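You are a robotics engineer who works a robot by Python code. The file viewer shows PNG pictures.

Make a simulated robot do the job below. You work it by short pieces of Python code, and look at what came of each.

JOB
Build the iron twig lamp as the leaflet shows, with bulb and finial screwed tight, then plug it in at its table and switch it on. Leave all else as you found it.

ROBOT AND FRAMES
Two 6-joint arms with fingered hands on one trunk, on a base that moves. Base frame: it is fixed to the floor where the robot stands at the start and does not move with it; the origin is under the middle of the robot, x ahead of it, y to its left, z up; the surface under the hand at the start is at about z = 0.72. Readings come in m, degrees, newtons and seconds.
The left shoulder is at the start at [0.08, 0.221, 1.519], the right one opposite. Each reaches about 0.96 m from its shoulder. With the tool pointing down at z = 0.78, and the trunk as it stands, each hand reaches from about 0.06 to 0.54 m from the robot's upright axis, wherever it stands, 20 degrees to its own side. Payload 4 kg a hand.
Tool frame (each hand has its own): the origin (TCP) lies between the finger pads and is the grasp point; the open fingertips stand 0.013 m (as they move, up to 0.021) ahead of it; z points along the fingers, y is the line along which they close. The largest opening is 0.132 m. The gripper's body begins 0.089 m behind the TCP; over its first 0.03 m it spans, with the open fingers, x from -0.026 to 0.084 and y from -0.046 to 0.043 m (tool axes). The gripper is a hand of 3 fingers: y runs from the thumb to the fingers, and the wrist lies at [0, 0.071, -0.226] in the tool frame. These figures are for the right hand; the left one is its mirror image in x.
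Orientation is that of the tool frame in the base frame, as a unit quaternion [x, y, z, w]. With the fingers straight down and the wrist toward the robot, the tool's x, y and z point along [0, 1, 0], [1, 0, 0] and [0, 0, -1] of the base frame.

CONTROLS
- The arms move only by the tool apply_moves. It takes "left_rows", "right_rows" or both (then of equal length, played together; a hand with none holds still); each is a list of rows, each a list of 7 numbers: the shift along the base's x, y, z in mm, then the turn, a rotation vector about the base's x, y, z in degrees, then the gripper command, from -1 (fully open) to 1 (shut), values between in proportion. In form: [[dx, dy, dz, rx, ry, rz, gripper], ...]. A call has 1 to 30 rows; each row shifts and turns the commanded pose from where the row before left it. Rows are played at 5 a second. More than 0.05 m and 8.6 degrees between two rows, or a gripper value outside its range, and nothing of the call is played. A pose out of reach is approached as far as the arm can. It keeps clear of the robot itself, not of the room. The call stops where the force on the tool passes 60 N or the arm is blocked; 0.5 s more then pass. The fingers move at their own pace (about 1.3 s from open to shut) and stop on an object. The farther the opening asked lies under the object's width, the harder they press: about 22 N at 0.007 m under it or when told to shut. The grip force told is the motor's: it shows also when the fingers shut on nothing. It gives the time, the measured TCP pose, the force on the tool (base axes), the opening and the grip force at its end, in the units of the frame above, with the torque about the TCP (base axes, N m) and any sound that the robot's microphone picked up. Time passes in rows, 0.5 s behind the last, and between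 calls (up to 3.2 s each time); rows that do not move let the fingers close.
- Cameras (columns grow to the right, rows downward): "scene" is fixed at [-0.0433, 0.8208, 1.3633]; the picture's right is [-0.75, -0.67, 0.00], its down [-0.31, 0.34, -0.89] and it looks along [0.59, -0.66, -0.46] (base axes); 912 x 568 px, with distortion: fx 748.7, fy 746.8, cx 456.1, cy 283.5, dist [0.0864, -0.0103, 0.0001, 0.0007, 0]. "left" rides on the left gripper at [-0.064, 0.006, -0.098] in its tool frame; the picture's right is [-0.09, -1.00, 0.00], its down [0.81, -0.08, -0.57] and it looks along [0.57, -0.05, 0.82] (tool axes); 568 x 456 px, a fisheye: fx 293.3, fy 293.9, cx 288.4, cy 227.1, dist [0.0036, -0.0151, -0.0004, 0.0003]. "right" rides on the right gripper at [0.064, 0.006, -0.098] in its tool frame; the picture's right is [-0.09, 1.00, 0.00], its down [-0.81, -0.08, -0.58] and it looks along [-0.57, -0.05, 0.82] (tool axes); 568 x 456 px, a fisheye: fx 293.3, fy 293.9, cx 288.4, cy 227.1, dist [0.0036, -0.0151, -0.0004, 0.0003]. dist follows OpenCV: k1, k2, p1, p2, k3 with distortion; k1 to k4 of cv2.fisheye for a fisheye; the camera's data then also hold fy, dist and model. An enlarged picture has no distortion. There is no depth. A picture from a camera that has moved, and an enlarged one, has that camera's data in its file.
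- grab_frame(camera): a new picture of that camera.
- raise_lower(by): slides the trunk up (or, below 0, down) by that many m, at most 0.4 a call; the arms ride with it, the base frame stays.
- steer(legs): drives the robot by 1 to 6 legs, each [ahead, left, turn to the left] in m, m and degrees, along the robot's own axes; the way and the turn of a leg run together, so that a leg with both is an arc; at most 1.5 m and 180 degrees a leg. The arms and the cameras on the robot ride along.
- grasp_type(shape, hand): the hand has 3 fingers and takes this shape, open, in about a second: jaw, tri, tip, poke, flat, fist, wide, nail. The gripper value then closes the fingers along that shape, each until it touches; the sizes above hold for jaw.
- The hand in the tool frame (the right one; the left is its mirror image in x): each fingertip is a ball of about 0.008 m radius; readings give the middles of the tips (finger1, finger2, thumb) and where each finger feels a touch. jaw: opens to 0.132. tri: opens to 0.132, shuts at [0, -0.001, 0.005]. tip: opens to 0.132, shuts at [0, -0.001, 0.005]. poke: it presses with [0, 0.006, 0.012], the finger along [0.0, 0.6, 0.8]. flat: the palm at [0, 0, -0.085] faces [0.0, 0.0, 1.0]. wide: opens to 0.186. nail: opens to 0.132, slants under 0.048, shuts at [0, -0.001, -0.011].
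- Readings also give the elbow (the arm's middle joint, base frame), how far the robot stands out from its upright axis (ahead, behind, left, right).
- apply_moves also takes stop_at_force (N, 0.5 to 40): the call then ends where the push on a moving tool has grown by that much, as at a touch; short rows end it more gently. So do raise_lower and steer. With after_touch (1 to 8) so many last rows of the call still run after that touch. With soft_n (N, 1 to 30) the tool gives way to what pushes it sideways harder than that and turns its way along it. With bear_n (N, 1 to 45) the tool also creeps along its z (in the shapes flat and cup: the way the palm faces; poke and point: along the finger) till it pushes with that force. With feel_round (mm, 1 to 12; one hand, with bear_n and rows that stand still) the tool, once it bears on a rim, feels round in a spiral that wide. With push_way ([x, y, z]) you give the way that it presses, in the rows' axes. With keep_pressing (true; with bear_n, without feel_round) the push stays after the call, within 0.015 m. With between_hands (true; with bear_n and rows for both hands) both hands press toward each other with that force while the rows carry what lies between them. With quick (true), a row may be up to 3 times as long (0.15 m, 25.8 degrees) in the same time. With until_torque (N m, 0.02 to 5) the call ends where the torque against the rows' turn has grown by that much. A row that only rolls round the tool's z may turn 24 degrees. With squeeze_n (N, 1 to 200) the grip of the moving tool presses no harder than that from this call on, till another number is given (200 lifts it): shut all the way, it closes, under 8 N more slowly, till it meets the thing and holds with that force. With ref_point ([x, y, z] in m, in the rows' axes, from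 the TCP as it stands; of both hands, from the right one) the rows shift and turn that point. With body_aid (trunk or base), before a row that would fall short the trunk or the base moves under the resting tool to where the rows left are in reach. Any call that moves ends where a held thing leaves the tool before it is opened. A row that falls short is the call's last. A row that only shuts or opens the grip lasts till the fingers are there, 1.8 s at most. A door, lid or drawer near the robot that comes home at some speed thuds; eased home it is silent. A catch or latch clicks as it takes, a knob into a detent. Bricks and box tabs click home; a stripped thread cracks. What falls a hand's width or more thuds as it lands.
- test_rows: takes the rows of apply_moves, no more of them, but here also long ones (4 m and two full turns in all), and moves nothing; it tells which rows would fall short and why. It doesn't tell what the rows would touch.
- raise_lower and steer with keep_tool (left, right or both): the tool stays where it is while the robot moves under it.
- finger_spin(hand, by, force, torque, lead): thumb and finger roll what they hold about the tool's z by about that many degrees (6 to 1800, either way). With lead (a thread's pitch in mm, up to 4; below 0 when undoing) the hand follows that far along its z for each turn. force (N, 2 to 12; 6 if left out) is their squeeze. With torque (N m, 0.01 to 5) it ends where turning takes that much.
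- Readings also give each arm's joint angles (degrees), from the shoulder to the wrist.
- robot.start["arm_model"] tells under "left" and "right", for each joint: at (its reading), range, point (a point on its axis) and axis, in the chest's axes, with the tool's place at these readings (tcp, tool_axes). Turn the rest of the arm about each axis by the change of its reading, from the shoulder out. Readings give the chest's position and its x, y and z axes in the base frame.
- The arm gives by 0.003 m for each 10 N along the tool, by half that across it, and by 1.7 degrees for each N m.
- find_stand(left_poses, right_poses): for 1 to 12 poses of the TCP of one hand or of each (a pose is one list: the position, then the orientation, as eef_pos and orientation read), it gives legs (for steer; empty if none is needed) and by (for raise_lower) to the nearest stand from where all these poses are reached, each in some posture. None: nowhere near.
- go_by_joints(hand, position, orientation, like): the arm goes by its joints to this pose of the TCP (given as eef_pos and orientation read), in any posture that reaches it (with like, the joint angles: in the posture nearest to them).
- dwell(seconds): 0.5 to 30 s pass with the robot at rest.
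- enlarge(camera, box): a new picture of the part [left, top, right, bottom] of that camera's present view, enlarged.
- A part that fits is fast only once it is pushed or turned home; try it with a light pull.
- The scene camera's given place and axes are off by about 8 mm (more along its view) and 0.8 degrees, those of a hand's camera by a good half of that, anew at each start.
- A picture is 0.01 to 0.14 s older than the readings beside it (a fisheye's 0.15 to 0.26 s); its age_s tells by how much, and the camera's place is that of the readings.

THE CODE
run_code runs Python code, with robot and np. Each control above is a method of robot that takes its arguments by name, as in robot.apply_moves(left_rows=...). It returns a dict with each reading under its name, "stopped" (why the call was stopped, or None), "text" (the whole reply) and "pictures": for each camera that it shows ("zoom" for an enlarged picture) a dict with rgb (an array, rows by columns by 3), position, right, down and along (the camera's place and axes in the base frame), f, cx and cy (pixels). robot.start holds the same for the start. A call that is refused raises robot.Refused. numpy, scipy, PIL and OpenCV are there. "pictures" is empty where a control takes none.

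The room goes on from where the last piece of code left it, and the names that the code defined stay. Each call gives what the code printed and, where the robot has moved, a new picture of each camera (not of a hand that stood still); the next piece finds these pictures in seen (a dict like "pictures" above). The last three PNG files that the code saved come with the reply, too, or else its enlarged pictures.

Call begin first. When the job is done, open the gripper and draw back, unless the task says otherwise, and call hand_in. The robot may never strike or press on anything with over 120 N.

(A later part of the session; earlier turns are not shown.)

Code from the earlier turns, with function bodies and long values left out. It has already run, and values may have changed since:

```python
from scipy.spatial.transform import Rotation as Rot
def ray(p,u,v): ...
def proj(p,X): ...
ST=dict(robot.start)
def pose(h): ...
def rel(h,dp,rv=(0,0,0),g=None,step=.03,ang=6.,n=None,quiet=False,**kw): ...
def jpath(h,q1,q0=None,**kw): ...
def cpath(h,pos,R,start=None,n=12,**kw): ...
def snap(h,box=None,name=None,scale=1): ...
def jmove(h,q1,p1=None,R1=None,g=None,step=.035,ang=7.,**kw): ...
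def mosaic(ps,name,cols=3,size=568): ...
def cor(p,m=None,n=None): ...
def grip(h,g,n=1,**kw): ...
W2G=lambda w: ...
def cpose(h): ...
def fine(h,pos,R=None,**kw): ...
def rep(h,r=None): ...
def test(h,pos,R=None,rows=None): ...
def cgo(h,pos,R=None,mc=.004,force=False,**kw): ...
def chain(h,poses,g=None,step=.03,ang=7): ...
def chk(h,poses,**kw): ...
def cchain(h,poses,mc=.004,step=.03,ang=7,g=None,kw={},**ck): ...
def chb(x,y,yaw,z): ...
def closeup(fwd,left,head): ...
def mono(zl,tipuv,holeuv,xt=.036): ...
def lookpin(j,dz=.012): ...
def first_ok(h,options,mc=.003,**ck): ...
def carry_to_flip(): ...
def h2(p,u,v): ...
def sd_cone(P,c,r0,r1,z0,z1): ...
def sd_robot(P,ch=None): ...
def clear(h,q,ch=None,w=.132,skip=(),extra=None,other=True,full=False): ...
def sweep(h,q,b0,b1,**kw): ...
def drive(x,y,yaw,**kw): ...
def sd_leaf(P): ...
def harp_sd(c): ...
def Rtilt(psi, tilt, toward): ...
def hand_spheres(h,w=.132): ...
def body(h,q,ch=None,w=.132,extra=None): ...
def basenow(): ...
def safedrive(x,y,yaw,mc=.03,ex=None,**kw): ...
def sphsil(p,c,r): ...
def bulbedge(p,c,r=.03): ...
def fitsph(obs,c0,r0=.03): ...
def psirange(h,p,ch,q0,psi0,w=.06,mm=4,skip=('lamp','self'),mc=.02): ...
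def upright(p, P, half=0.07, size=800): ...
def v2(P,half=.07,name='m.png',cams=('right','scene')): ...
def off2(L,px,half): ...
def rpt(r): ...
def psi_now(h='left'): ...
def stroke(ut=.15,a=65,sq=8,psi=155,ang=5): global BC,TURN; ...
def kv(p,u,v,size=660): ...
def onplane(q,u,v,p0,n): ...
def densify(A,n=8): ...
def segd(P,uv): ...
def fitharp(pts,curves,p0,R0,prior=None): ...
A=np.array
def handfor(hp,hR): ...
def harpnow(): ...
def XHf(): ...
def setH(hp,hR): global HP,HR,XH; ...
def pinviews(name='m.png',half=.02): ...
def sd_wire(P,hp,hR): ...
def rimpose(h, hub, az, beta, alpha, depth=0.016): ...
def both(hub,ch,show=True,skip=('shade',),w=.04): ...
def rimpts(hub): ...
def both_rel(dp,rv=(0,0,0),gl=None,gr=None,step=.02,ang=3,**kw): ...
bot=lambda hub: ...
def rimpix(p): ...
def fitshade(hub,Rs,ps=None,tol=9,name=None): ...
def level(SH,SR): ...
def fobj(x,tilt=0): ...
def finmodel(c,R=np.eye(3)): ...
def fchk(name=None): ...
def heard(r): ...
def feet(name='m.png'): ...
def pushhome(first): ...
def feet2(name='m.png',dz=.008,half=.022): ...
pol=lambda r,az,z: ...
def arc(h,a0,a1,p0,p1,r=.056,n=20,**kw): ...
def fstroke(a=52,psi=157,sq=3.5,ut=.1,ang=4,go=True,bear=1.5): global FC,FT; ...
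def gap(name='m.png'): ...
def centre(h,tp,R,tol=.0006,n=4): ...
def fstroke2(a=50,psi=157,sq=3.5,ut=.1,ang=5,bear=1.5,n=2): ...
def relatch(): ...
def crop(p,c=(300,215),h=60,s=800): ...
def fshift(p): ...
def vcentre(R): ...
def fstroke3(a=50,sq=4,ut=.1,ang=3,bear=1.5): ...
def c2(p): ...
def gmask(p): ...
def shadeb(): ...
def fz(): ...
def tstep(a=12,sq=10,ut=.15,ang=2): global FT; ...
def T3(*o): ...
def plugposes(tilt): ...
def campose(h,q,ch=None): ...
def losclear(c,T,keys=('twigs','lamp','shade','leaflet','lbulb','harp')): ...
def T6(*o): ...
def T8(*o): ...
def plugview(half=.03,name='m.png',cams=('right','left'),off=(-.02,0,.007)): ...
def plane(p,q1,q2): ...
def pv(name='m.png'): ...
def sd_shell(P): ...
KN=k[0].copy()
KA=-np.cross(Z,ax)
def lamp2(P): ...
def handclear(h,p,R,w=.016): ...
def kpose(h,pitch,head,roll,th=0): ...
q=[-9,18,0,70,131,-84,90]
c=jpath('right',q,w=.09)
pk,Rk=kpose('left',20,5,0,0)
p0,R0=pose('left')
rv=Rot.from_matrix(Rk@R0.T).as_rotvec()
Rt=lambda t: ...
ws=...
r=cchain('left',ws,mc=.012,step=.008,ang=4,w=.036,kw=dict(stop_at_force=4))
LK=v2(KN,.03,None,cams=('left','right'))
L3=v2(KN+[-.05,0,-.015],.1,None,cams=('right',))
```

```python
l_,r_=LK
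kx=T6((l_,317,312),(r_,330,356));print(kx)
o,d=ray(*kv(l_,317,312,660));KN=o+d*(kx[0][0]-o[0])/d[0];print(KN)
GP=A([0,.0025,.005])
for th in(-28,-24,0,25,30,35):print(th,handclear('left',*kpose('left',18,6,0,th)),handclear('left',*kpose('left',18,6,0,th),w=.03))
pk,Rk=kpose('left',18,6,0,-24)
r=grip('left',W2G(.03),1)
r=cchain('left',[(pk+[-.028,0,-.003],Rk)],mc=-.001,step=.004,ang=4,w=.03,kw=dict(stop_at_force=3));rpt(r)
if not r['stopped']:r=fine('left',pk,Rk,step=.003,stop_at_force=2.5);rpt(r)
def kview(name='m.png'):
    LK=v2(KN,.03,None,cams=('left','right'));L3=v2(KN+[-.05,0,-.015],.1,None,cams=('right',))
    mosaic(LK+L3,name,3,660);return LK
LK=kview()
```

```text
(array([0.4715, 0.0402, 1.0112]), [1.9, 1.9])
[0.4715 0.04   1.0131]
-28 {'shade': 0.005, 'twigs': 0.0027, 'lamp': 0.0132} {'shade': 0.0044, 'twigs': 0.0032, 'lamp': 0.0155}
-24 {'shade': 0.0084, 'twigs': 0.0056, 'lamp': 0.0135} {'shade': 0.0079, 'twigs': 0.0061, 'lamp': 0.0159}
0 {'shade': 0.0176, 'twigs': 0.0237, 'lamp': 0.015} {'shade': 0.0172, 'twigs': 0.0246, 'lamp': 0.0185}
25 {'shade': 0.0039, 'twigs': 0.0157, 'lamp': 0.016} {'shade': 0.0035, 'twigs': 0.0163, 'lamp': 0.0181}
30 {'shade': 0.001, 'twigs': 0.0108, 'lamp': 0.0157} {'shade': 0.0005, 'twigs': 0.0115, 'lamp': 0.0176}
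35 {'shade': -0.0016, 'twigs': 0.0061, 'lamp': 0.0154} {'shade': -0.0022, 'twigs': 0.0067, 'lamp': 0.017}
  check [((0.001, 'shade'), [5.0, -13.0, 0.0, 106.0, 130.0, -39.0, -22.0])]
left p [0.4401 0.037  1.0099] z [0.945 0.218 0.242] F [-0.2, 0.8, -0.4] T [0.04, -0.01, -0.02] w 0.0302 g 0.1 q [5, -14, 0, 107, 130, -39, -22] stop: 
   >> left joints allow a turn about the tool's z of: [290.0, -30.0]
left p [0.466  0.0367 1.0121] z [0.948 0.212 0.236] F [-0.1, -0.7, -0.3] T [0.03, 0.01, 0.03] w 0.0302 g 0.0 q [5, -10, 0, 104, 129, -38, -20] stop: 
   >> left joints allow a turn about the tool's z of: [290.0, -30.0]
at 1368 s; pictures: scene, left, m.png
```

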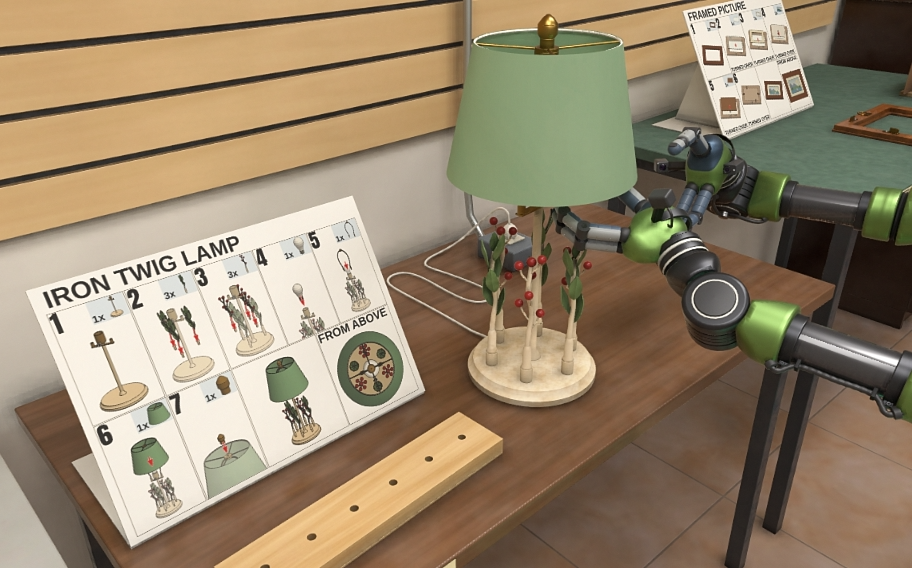

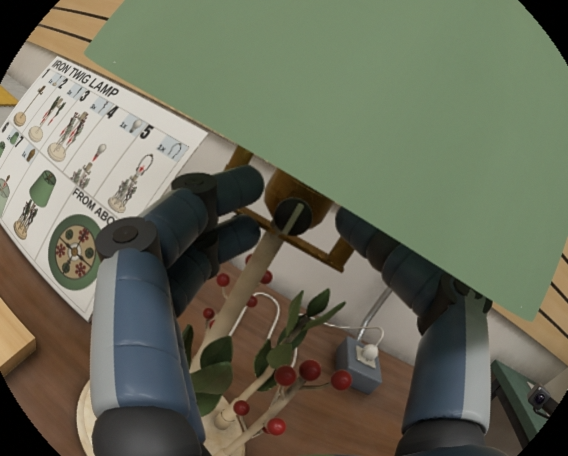

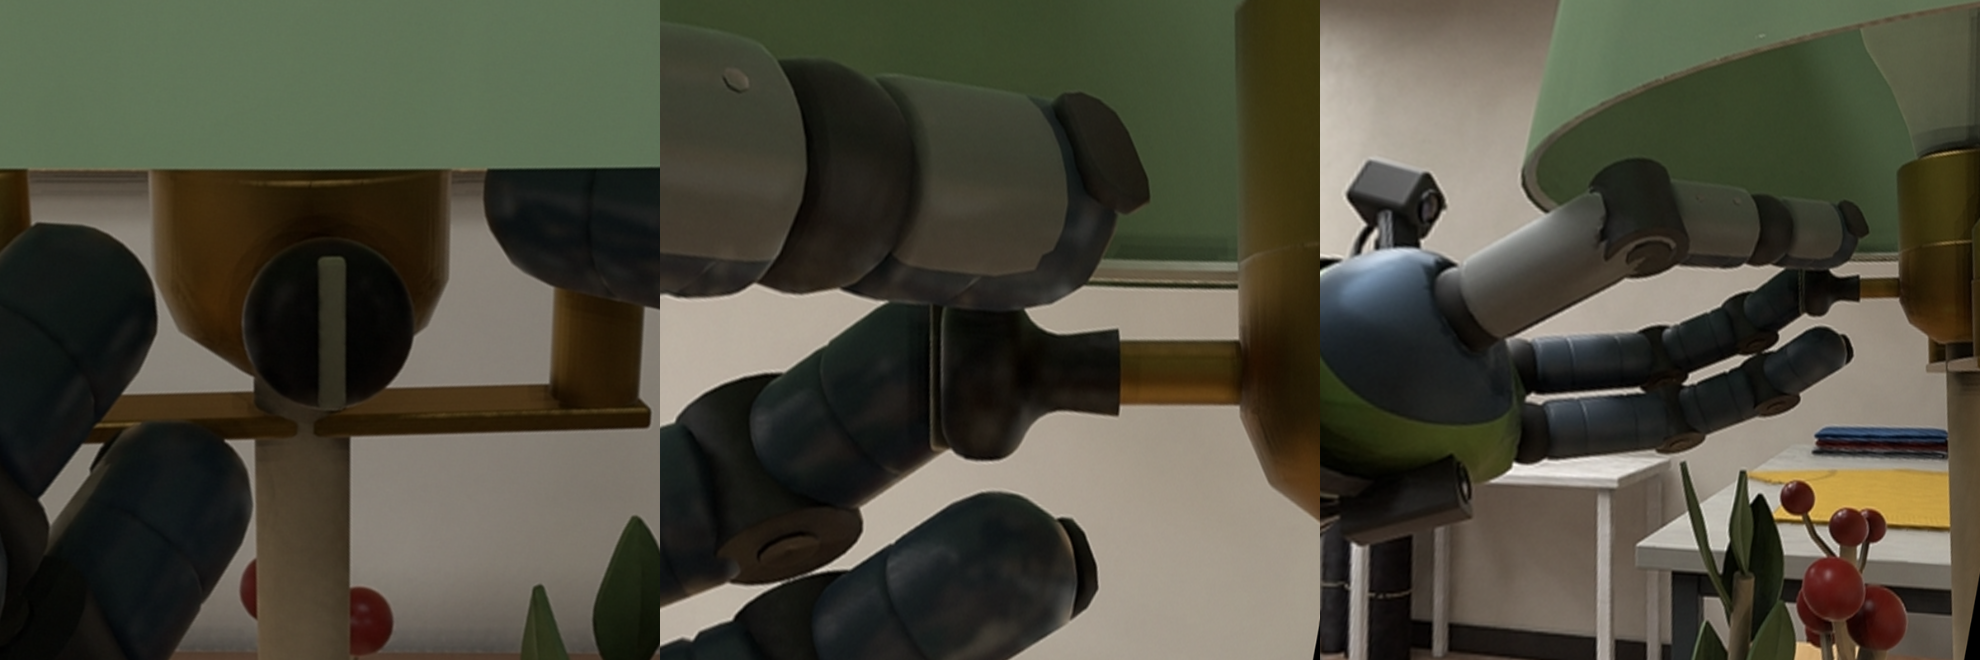

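```python
r=grip('left',1,2,squeeze_n=3,soft_n=1.5);rep('left')
r=grip('left',1,2,squeeze_n=6,soft_n=1.5);rep('left');print(ST['left_fingertips'])
LK=kview()
```

```text
left p [0.4673 0.0353 1.011 ] z [0.948 0.213 0.237] F [0.4, -0.2, 1.0] T [0.01, 0.0, -0.02] w 0.0057 g 2.6 q [5, -10, 0, 104, 129, -38, -20] stop: 
    > left_touch: [[-0.0053, 0.0079, 0.0046], [0.0066, 0.0087, 0.004], [-0.0003, -0.0038, 0.0059]]
left p [0.4674 0.0352 1.0111] z [0.948 0.213 0.237] F [0.1, -1.4, 1.1] T [0.02, -0.04, -0.01] w 0.0058 g 5.8 q [5, -10, 0, 104, 129, -38, -20] stop: 
    > left_touch: [[-0.0046, 0.0063, 0.0055], [0.0065, 0.0088, 0.0039], [0.0002, -0.0042, 0.0055]]
[[-0.0116, 0.0103, 0.0047], [0.012, 0.0136, 0.0046], [-0.0009, -0.0113, 0.0038]]
at 1370 s; pictures: scene, left, m.png
```

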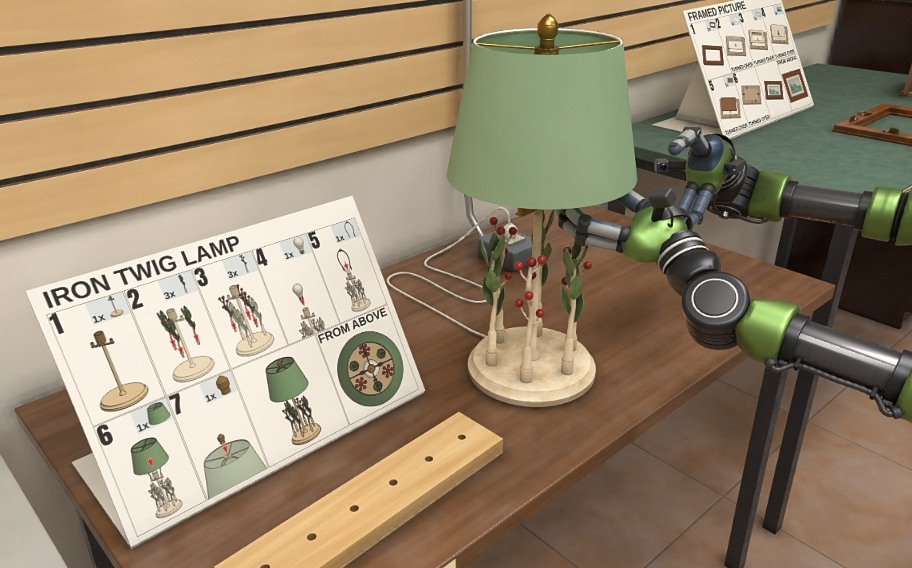

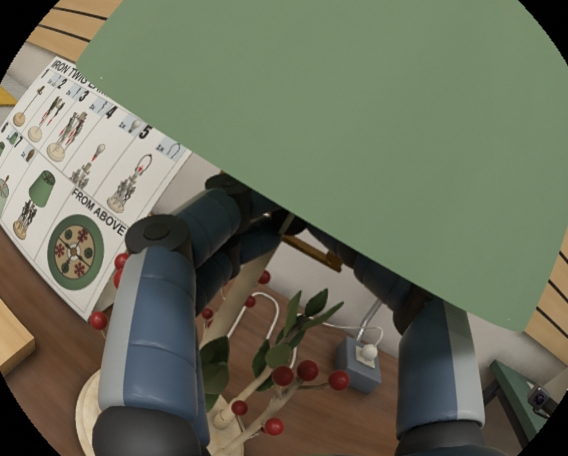

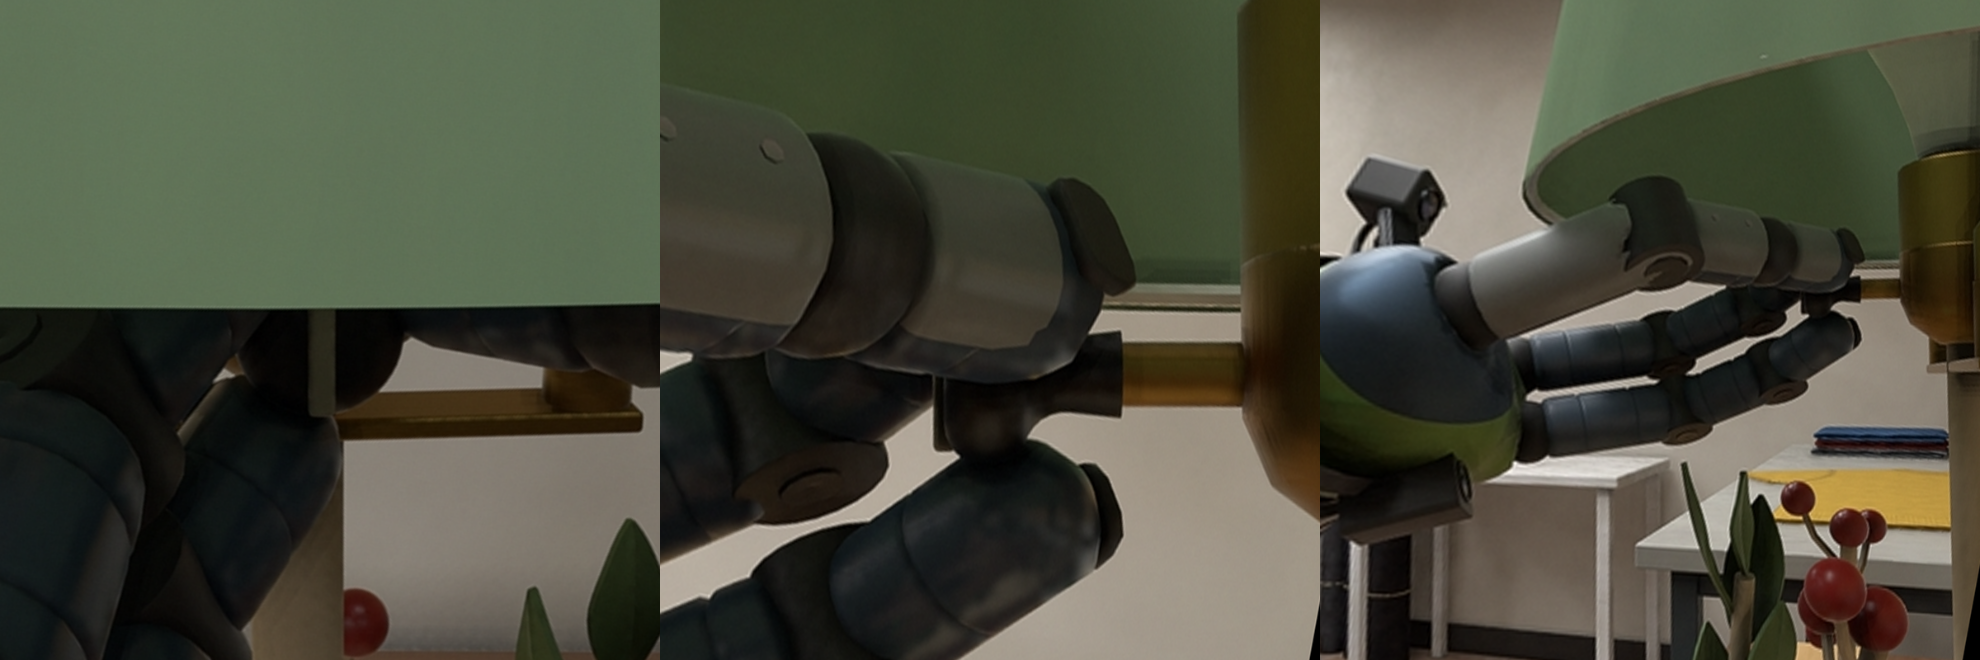

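```python
KT=A([.0003,.0032,.005]);TH=-24
def kturn(a,ut=.12,sq=6):
    global TH
    R0=pose('left')[1]
    r=rel('left',[0,0,0],KA*a,ang=2.5,soft_n=2,squeeze_n=sq,until_torque=ut,ref_point=[float(x) for x in R0@KT])
    d=Rot.from_matrix(pose('left')[1]@R0.T).as_rotvec(degrees=True);TH+=d@KA;print('turned',d.round(1),'TH',round(TH,1),handclear('left',*pose('left'),w=.006));return r
r=kturn(24)
LK=kview()
```

```text
left p [0.4676 0.0358 1.0106] z [0.947 0.093 0.309] F [0.9, -1.0, -0.6] T [-0.08, 0.01, -0.01] w 0.0057 g 5.7 q [10, -9, 0, 105, 103, -46, -17] stop: 
    > left_touch: [[-0.0064, 0.0073, 0.0042], [0.008, 0.0095, 0.0028], [0.0008, -0.0036, 0.0041]]
turned [24.1 -0.4 -0.2] TH 0.1 {'shade': 0.0195, 'twigs': 0.0218, 'lamp': 0.0122}
at 1372 s; pictures: scene, left, m.png
```

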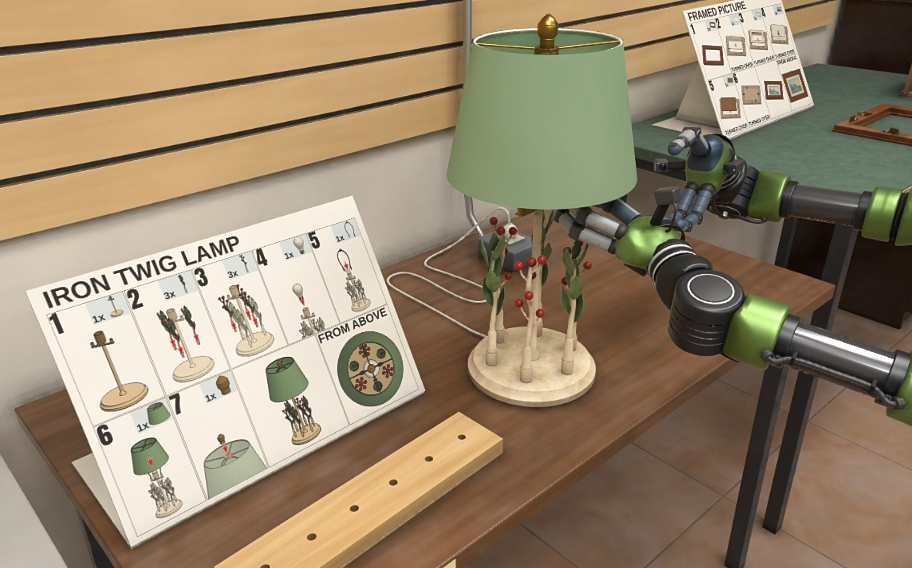

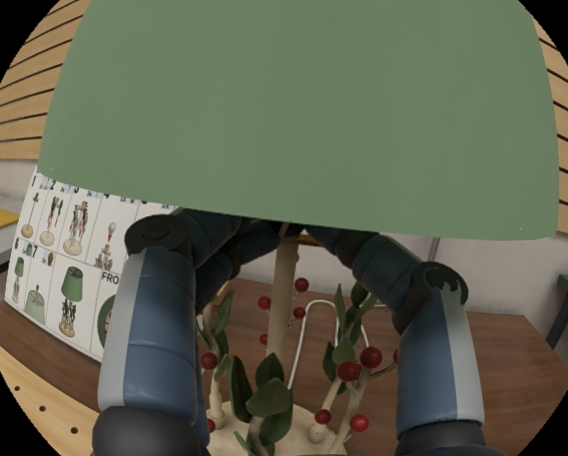

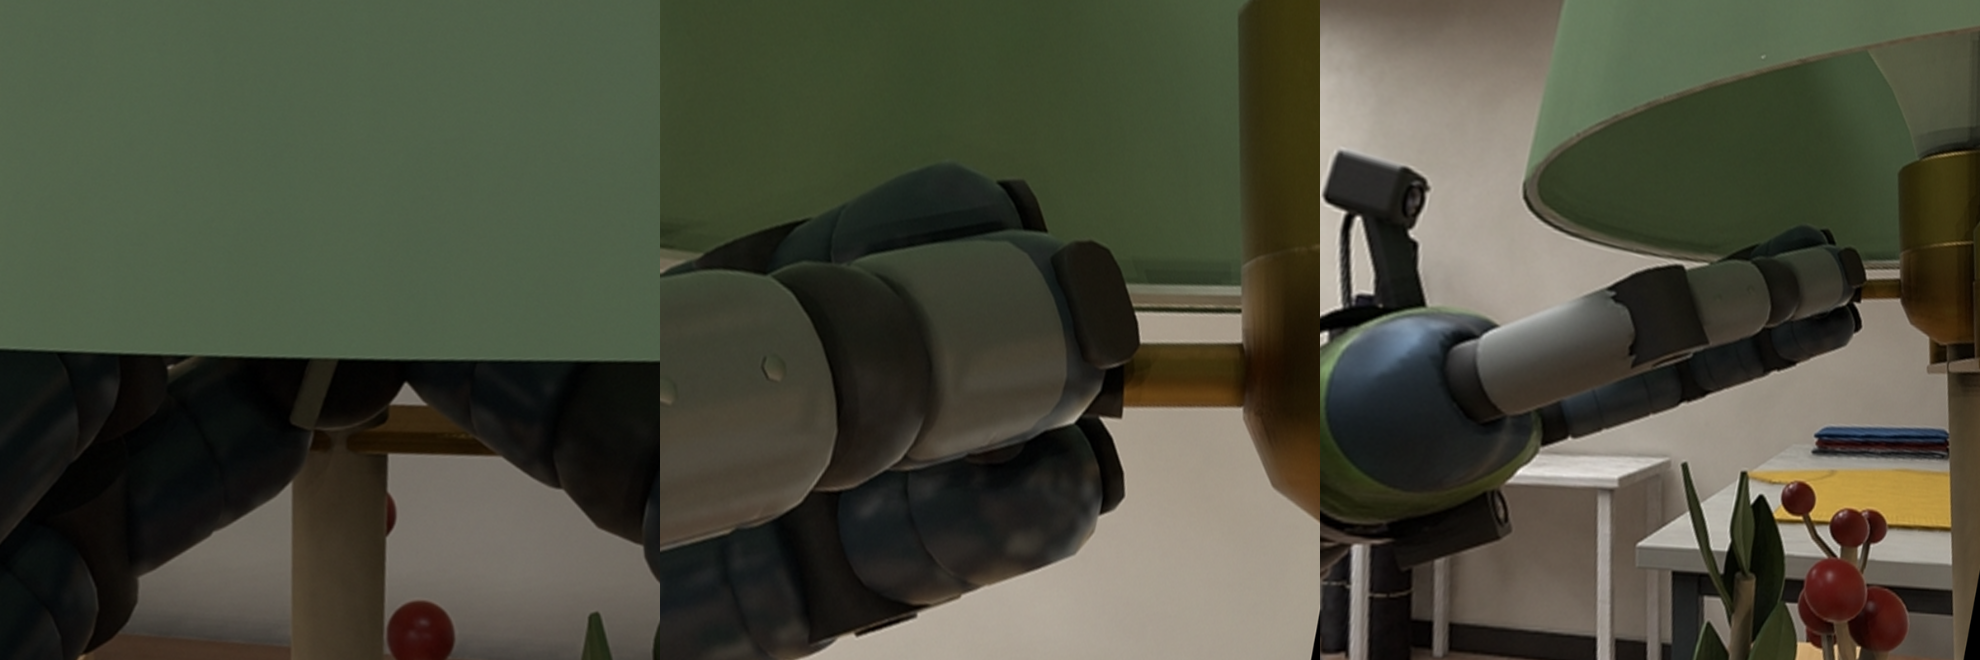

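```python
r=kturn(24,sq=8)
LK=kview()
```

```text
left p [0.467  0.0359 1.0096] z [ 0.946 -0.04   0.323] F [0.9, -1.9, -0.2] T [-0.02, -0.04, -0.03] w 0.005 g 8.4 q [15, -8, 0, 108, 81, -53, -18] stop: 
    > left_touch: [[-0.0045, 0.0066, 0.0041], [0.0072, 0.0098, 0.0034], [0.0014, -0.0024, 0.0039]]
turned [24.  -0.1  0.1] TH 24.1 {'shade': 0.0058, 'twigs': 0.0173, 'lamp': 0.0135}
at 1375 s; pictures: scene, left, m.png
```

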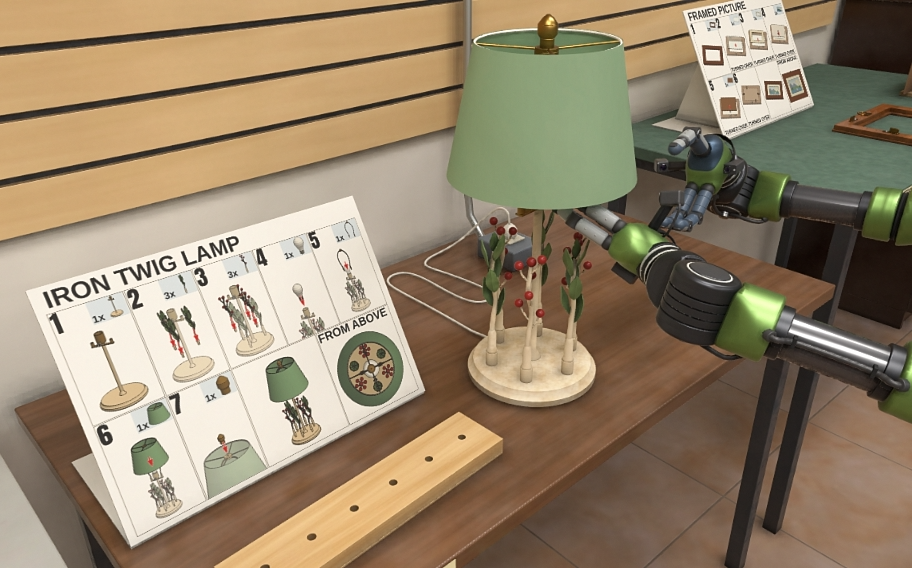

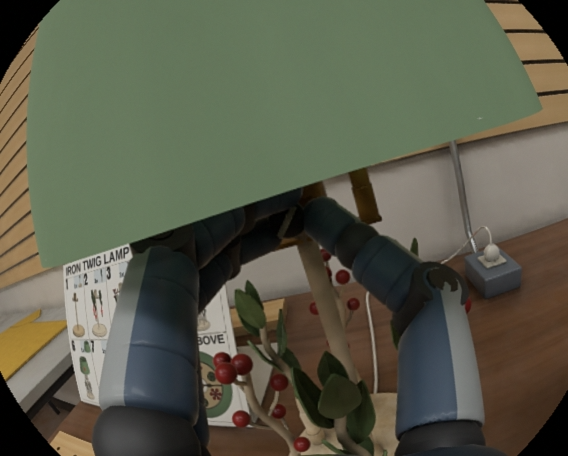

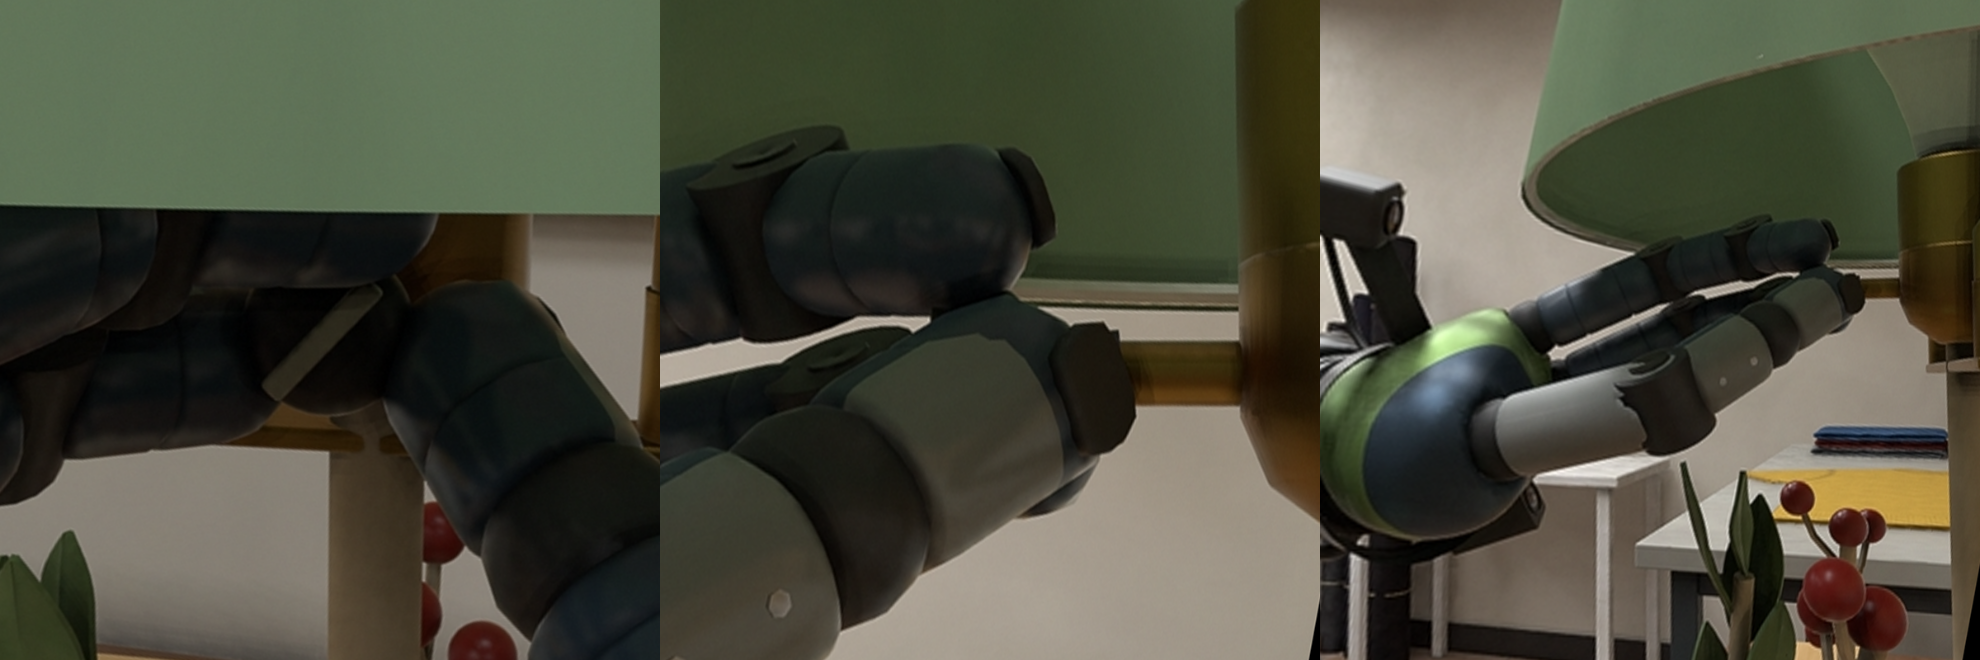

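```python
p0,R0=pose('left');c0=p0+R0@KT
for a,b in((10,3),(14,4),(14,5),(16,5)):
    rv=KA*a+A([0,-b,0]);R1=Rot.from_rotvec(rv,degrees=True).as_matrix()@R0;print(a,b,handclear('left',c0-R1@KT,R1,w=.005))
rv=KA*14+A([0,-4.5,0]);R1=Rot.from_rotvec(rv,degrees=True).as_matrix()@R0
print(cpath('left',c0-R1@KT,R1,w=.005,skip=('lamp',)),test('left',c0-R1@KT,R1))
r=rel('left',[0,0,0],rv,ang=2,soft_n=2,squeeze_n=7,until_torque=.12,ref_point=[float(x) for x in R0@KT])
LK=kview()
```

```text
10 3 {'shade': 0.0038, 'twigs': 0.0059, 'lamp': 0.0133}
14 4 {'shade': 0.0028, 'twigs': 0.0016, 'lamp': 0.0133}
14 5 {'shade': 0.0039, 'twigs': 0.001, 'lamp': 0.0133}
16 5 {'shade': 0.0029, 'twigs': -0.0007, 'lamp': 0.0133}
{'ok': True, 'clear': (0.001, 'twigs'), 'margin': np.float64(39.9), 'jump': 1, 'q': array([ 16.5,  -6.4,   0. , 106.3,  75.8, -55. , -28.6])} True
left p [0.4665 0.0359 1.0074] z [ 0.918 -0.13   0.376] F [0.0, -1.9, -0.1] T [-0.03, 0.05, -0.06] w 0.0055 g 6.6 q [16, -7, 0, 107, 76, -55, -28] stop: 
    > left_touch: [[-0.0044, 0.0068, 0.0038], [0.0071, 0.01, 0.0028], [0.0008, -0.0031, 0.0033]]
at 1377 s; pictures: scene, left, m.png
```

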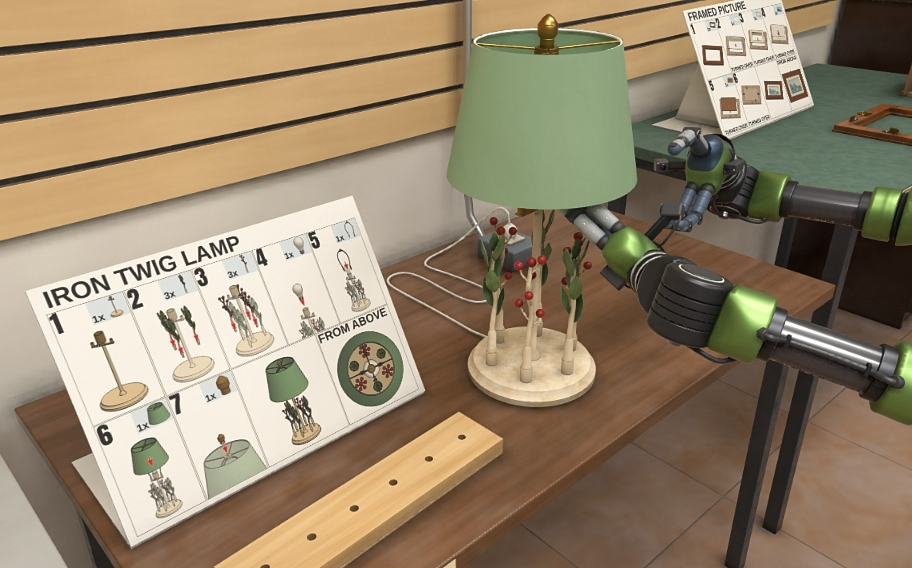

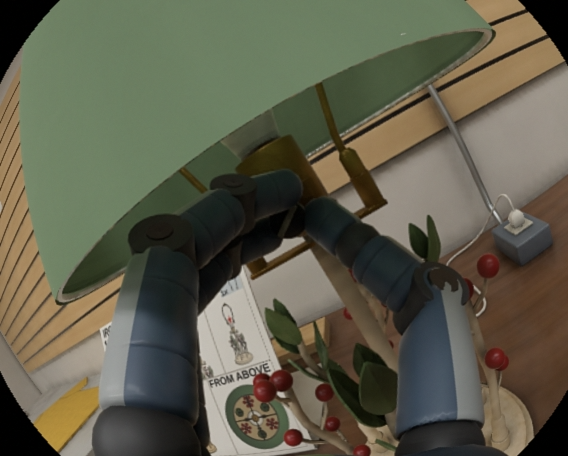

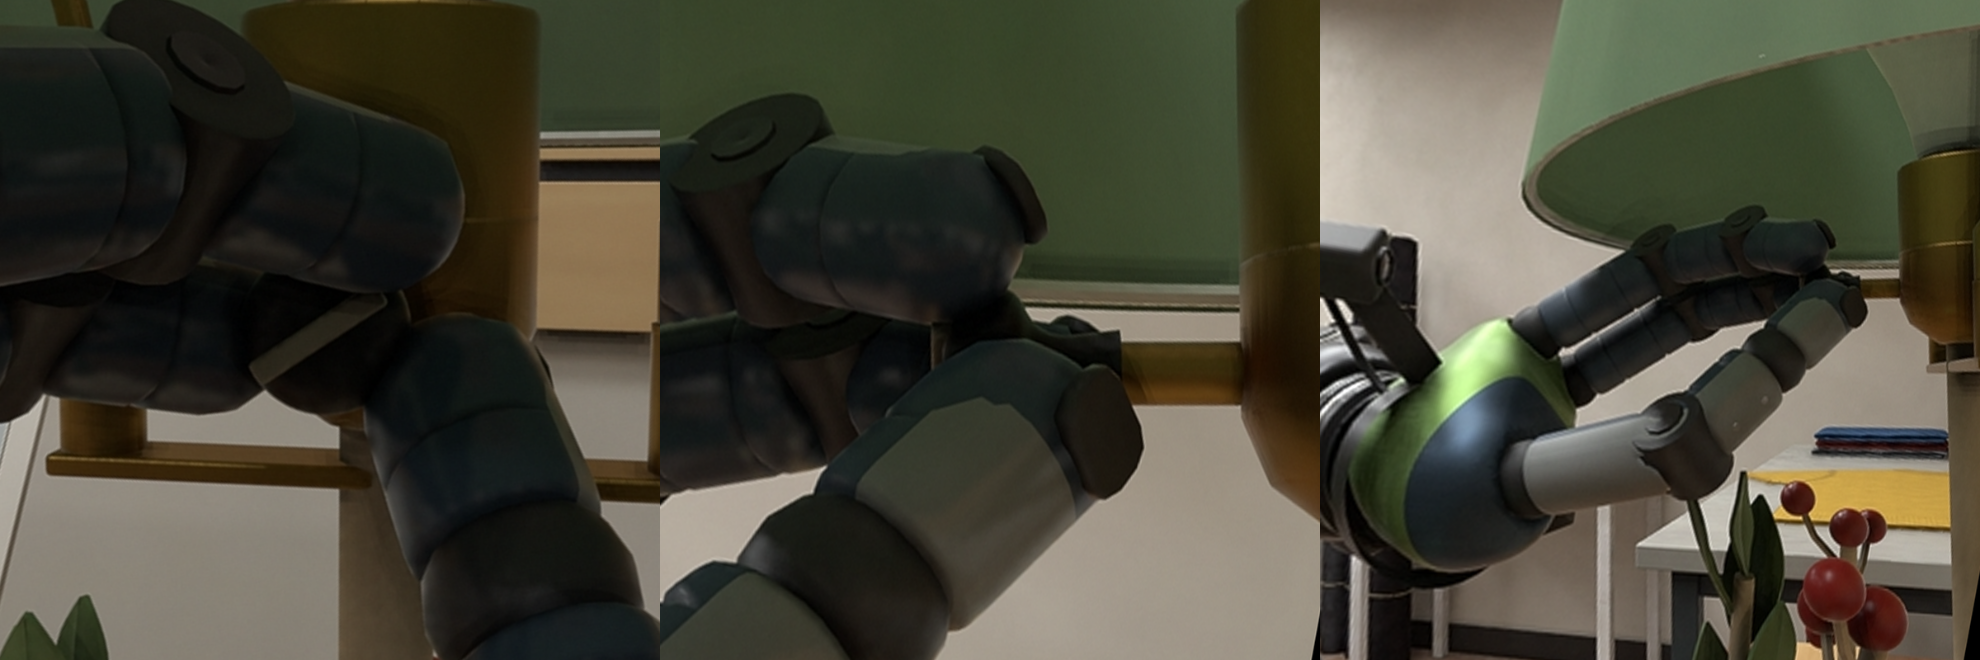

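```python
r=grip('left',W2G(.018),1);rep('left')
L1=v2(KN,.03,None,cams=('left',))
pk,Rk=kpose('left',20,5,0,0);KT0=pose('left')[0]+pose('left')[1]@KT
print(KT0,cpath('left',KT0-Rk@KT,Rk,w=.018,skip=('lamp',)))
R0=pose('left')[1];rv=Rot.from_matrix(Rk@R0.T).as_rotvec(degrees=True)
r=rel('left',[0,0,0],rv,ang=3,stop_at_force=3,ref_point=[float(x) for x in R0@KT])
LK=kview();mosaic(L1,'a.png',1,660)
```

```text
left p [0.4669 0.0359 1.0089] z [ 0.917 -0.125  0.379] F [0.3, -0.9, -0.1] T [0.01, -0.02, 0.0] w 0.0181 g 0.1 q [17, -7, 0, 107, 76, -55, -28] stop: 
[0.4711 0.038  1.0125] {'ok': True, 'clear': (0.004, 'shade'), 'margin': np.float64(41.0), 'jump': 3, 'q': array([ 10.7,  -7.8,   0. , 102.4, 106.4, -47.1, -21.1])}
left p [0.4666 0.0347 1.0108] z [0.935 0.081 0.344] F [0.2, -0.7, -0.6] T [0.0, 0.01, 0.01] w 0.018 g 0.1 q [11, -8, 0, 103, 107, -48, -21] stop:
at 1382 s; pictures: scene, left, m.png, a.png
```

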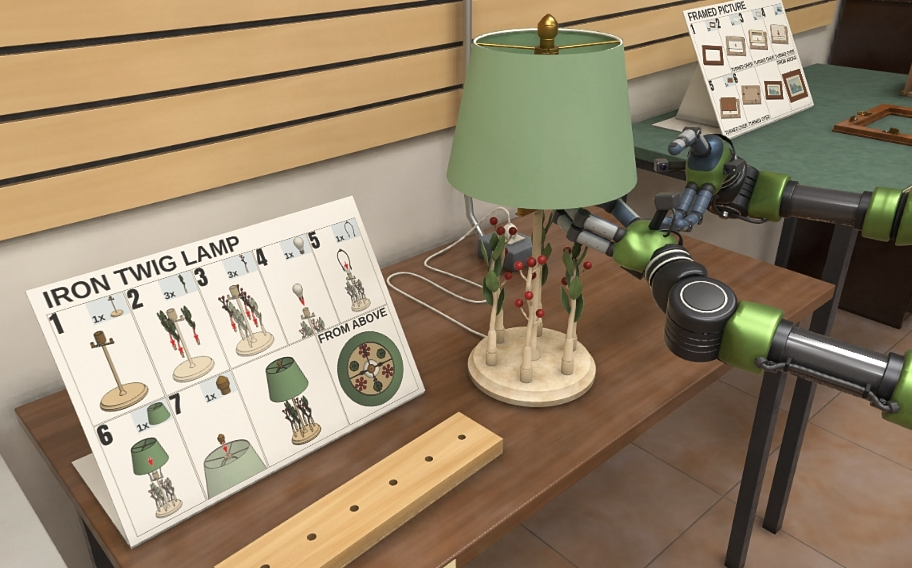

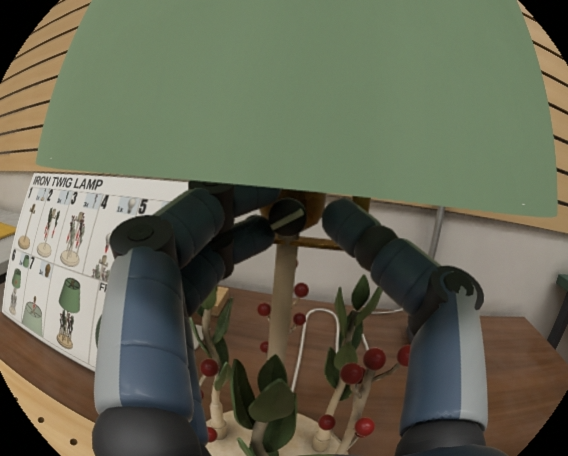

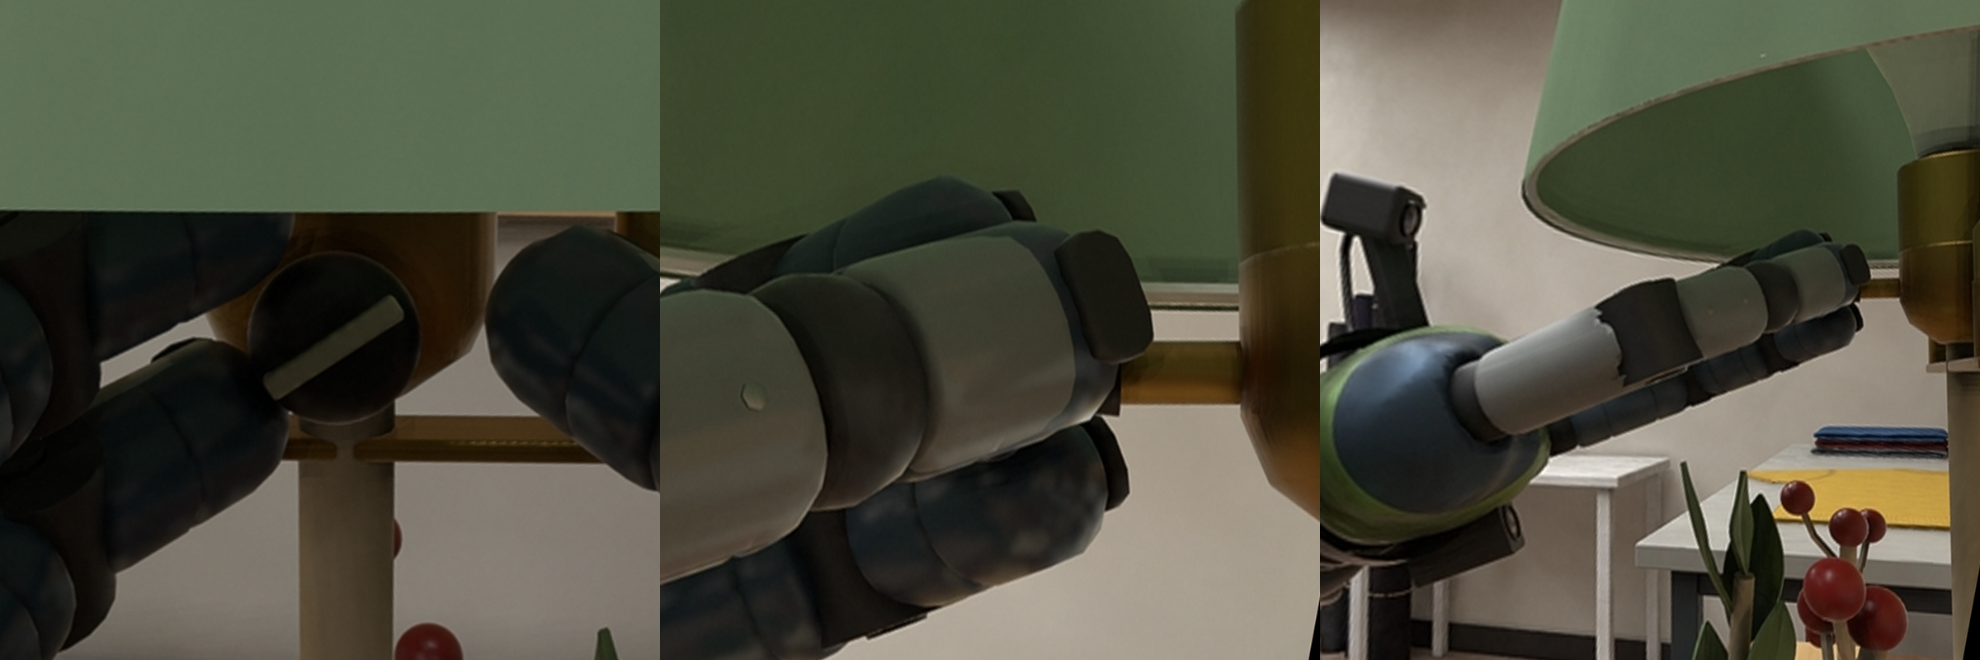

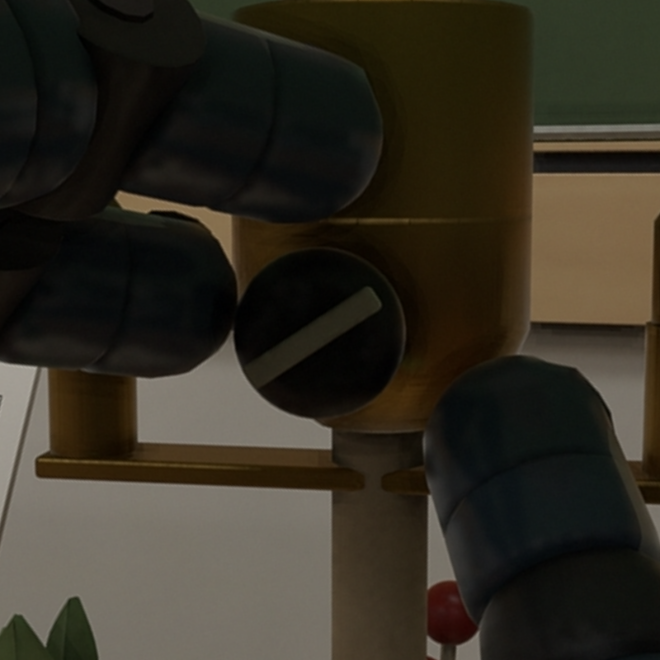

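```python
r=grip('left',W2G(.028),1)
pk,Rk=kpose('left',18,6,0,-20)
r=fine('left',pk,Rk,ang=3,step=.003,stop_at_force=3)
p,Rc,_=cpose('left');print(p-pk)
a=snap('left');uv=proj(cor(a),KN);print(uv)
r=grip('left',1,2,squeeze_n=3,soft_n=1.5);rep('left')
r=grip('left',1,2,squeeze_n=7,soft_n=1.5);rep('left')
TH=-20
r=kturn(22,sq=7)
LK=kview()
```

```text
left p [0.4668 0.0357 1.0129] z [0.945 0.203 0.256] F [0.3, 0.0, 0.0] T [-0.03, 0.01, -0.01] w 0.0281 g 0.0 q [6, -10, 0, 104, 125, -39, -20] stop: 
[-0.0003 -0.0011  0.0023]
[[288.2563 220.2657]]
left p [0.4652 0.0356 1.0133] z [0.946 0.2   0.256] F [-0.8, -2.0, 0.6] T [0.01, 0.0, -0.01] w 0.0034 g 3.1 q [6, -10, 0, 104, 125, -39, -20] stop: 
    > left_touch: [[-0.0041, 0.0075, 0.0046], [0.0068, 0.0115, 0.0052], [0.0011, -0.0029, 0.0049]]
left p [0.4654 0.0355 1.0134] z [0.946 0.2   0.256] F [1.3, -2.9, 2.3] T [0.0, -0.01, -0.01] w 0.0049 g 7.1 q [6, -10, 0, 104, 125, -39, -20] stop: 
    > left_touch: [[-0.0045, 0.0047, 0.0034], [0.0069, 0.0105, 0.004], [0.0012, -0.0031, 0.0047]]
left p [0.4669 0.0334 1.0125] z [0.946 0.092 0.31 ] F [1.0, -0.8, 0.7] T [-0.05, 0.01, -0.01] w 0.0044 g 2.8 q [11, -9, 0, 106, 101, -45, -17] stop: 
    > left_touch: [-, [0.0078, 0.012, 0.0039], [0.001, -0.0024, 0.0033]]
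turned [21.8  0.1  0. ] TH 1.8 {'shade': 0.0169, 'twigs': 0.0245, 'lamp': 0.0126}
at 1390 s; pictures: scene, left, m.png
```

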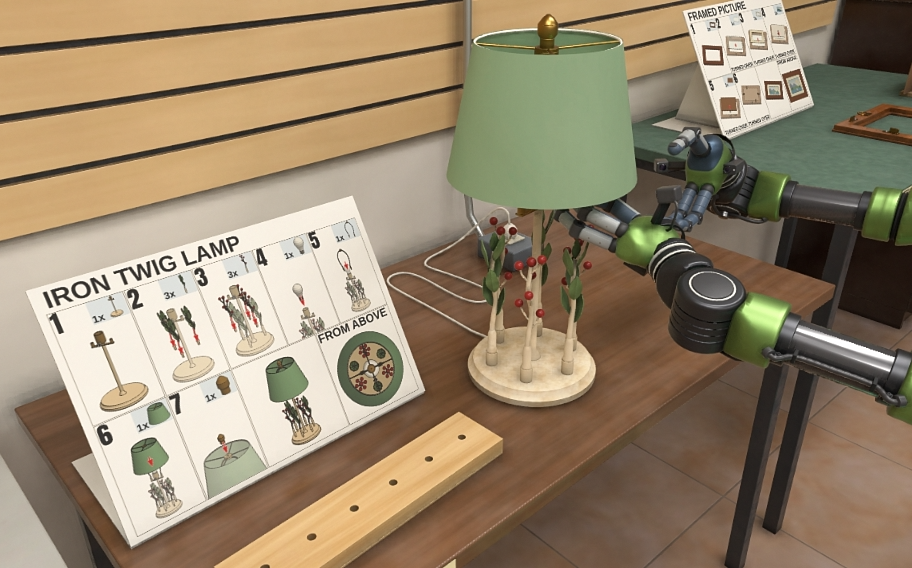

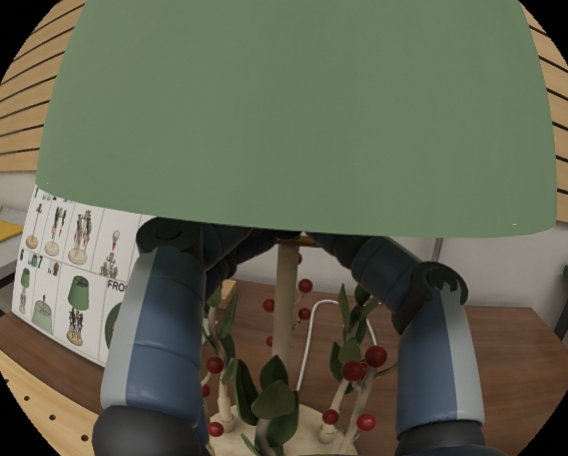

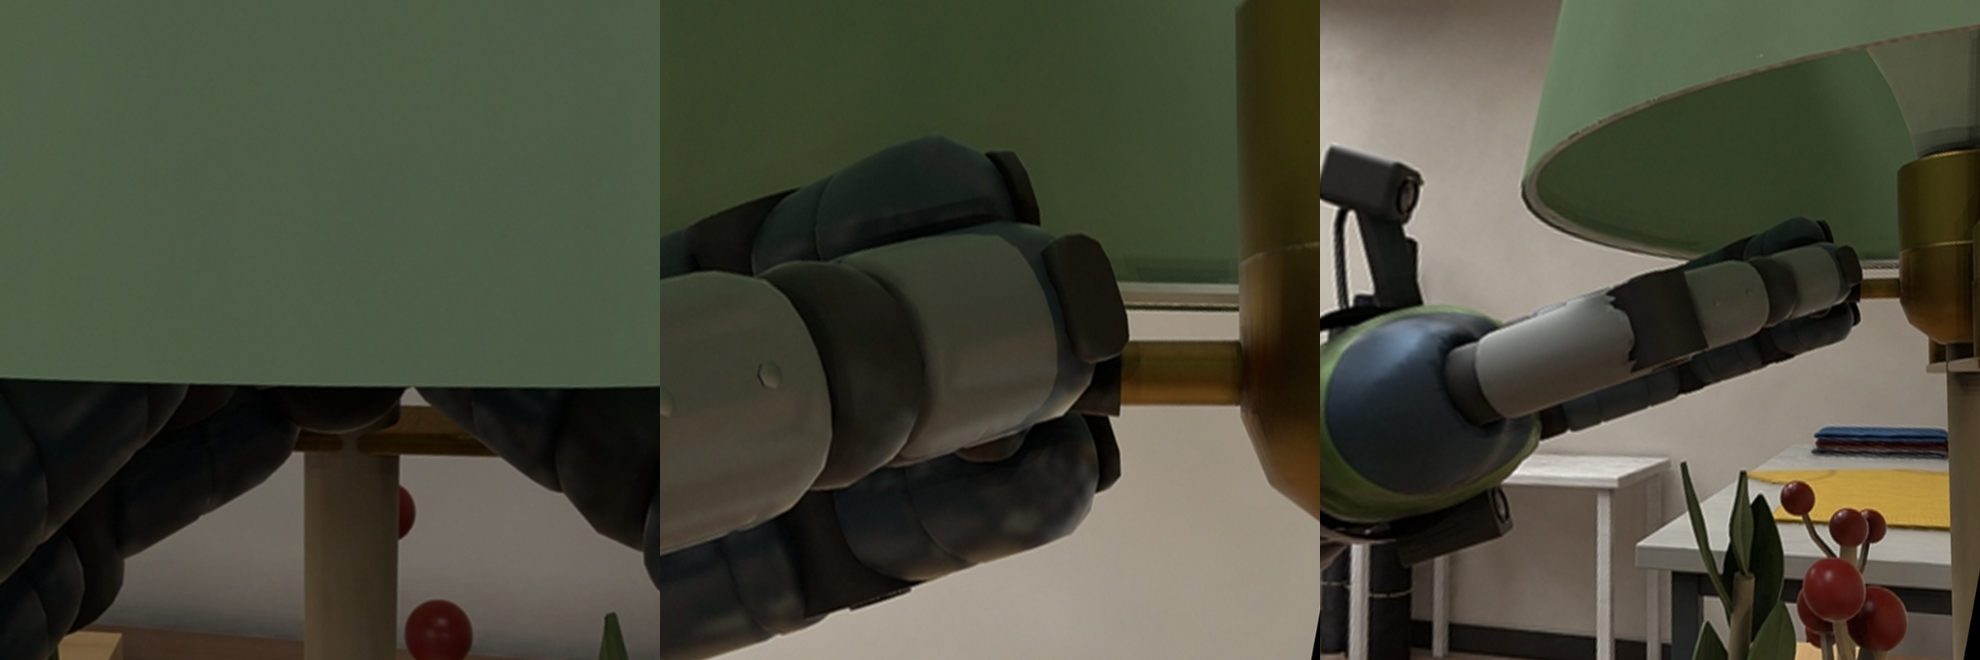

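```python
r=rel('left',[.001,0,-.0015],soft_n=2)
r=kturn(21,sq=7)
LK=kview()
```

```text
left p [0.4673 0.0333 1.0121] z [0.946 0.092 0.31 ] F [-2.2, -1.8, -0.3] T [0.03, -0.02, -0.01] w 0.005 g 5.2 q [11, -9, 0, 105, 102, -45, -17] stop: 
    > left_touch: [[-0.0055, 0.0054, 0.0048], [0.0064, 0.0118, 0.0046], [0.0007, -0.0021, 0.0046]]
left p [0.4674 0.0337 1.0101] z [ 0.945 -0.023  0.326] F [1.6, 0.1, -0.1] T [-0.03, -0.01, -0.03] w 0.0044 g 3.0 q [14, -8, 0, 108, 83, -52, -18] stop: 
    > left_touch: [[-0.0044, 0.0064, 0.0046], [0.0077, 0.0122, 0.0026], [0.0029, -0.0018, 0.0042]]
    > heard: click
turned [20.7 -0.2  0.1] TH 22.5 {'shade': 0.0066, 'twigs': 0.0182, 'lamp': 0.0127}
at 1393 s; pictures: scene, left, m.png
```

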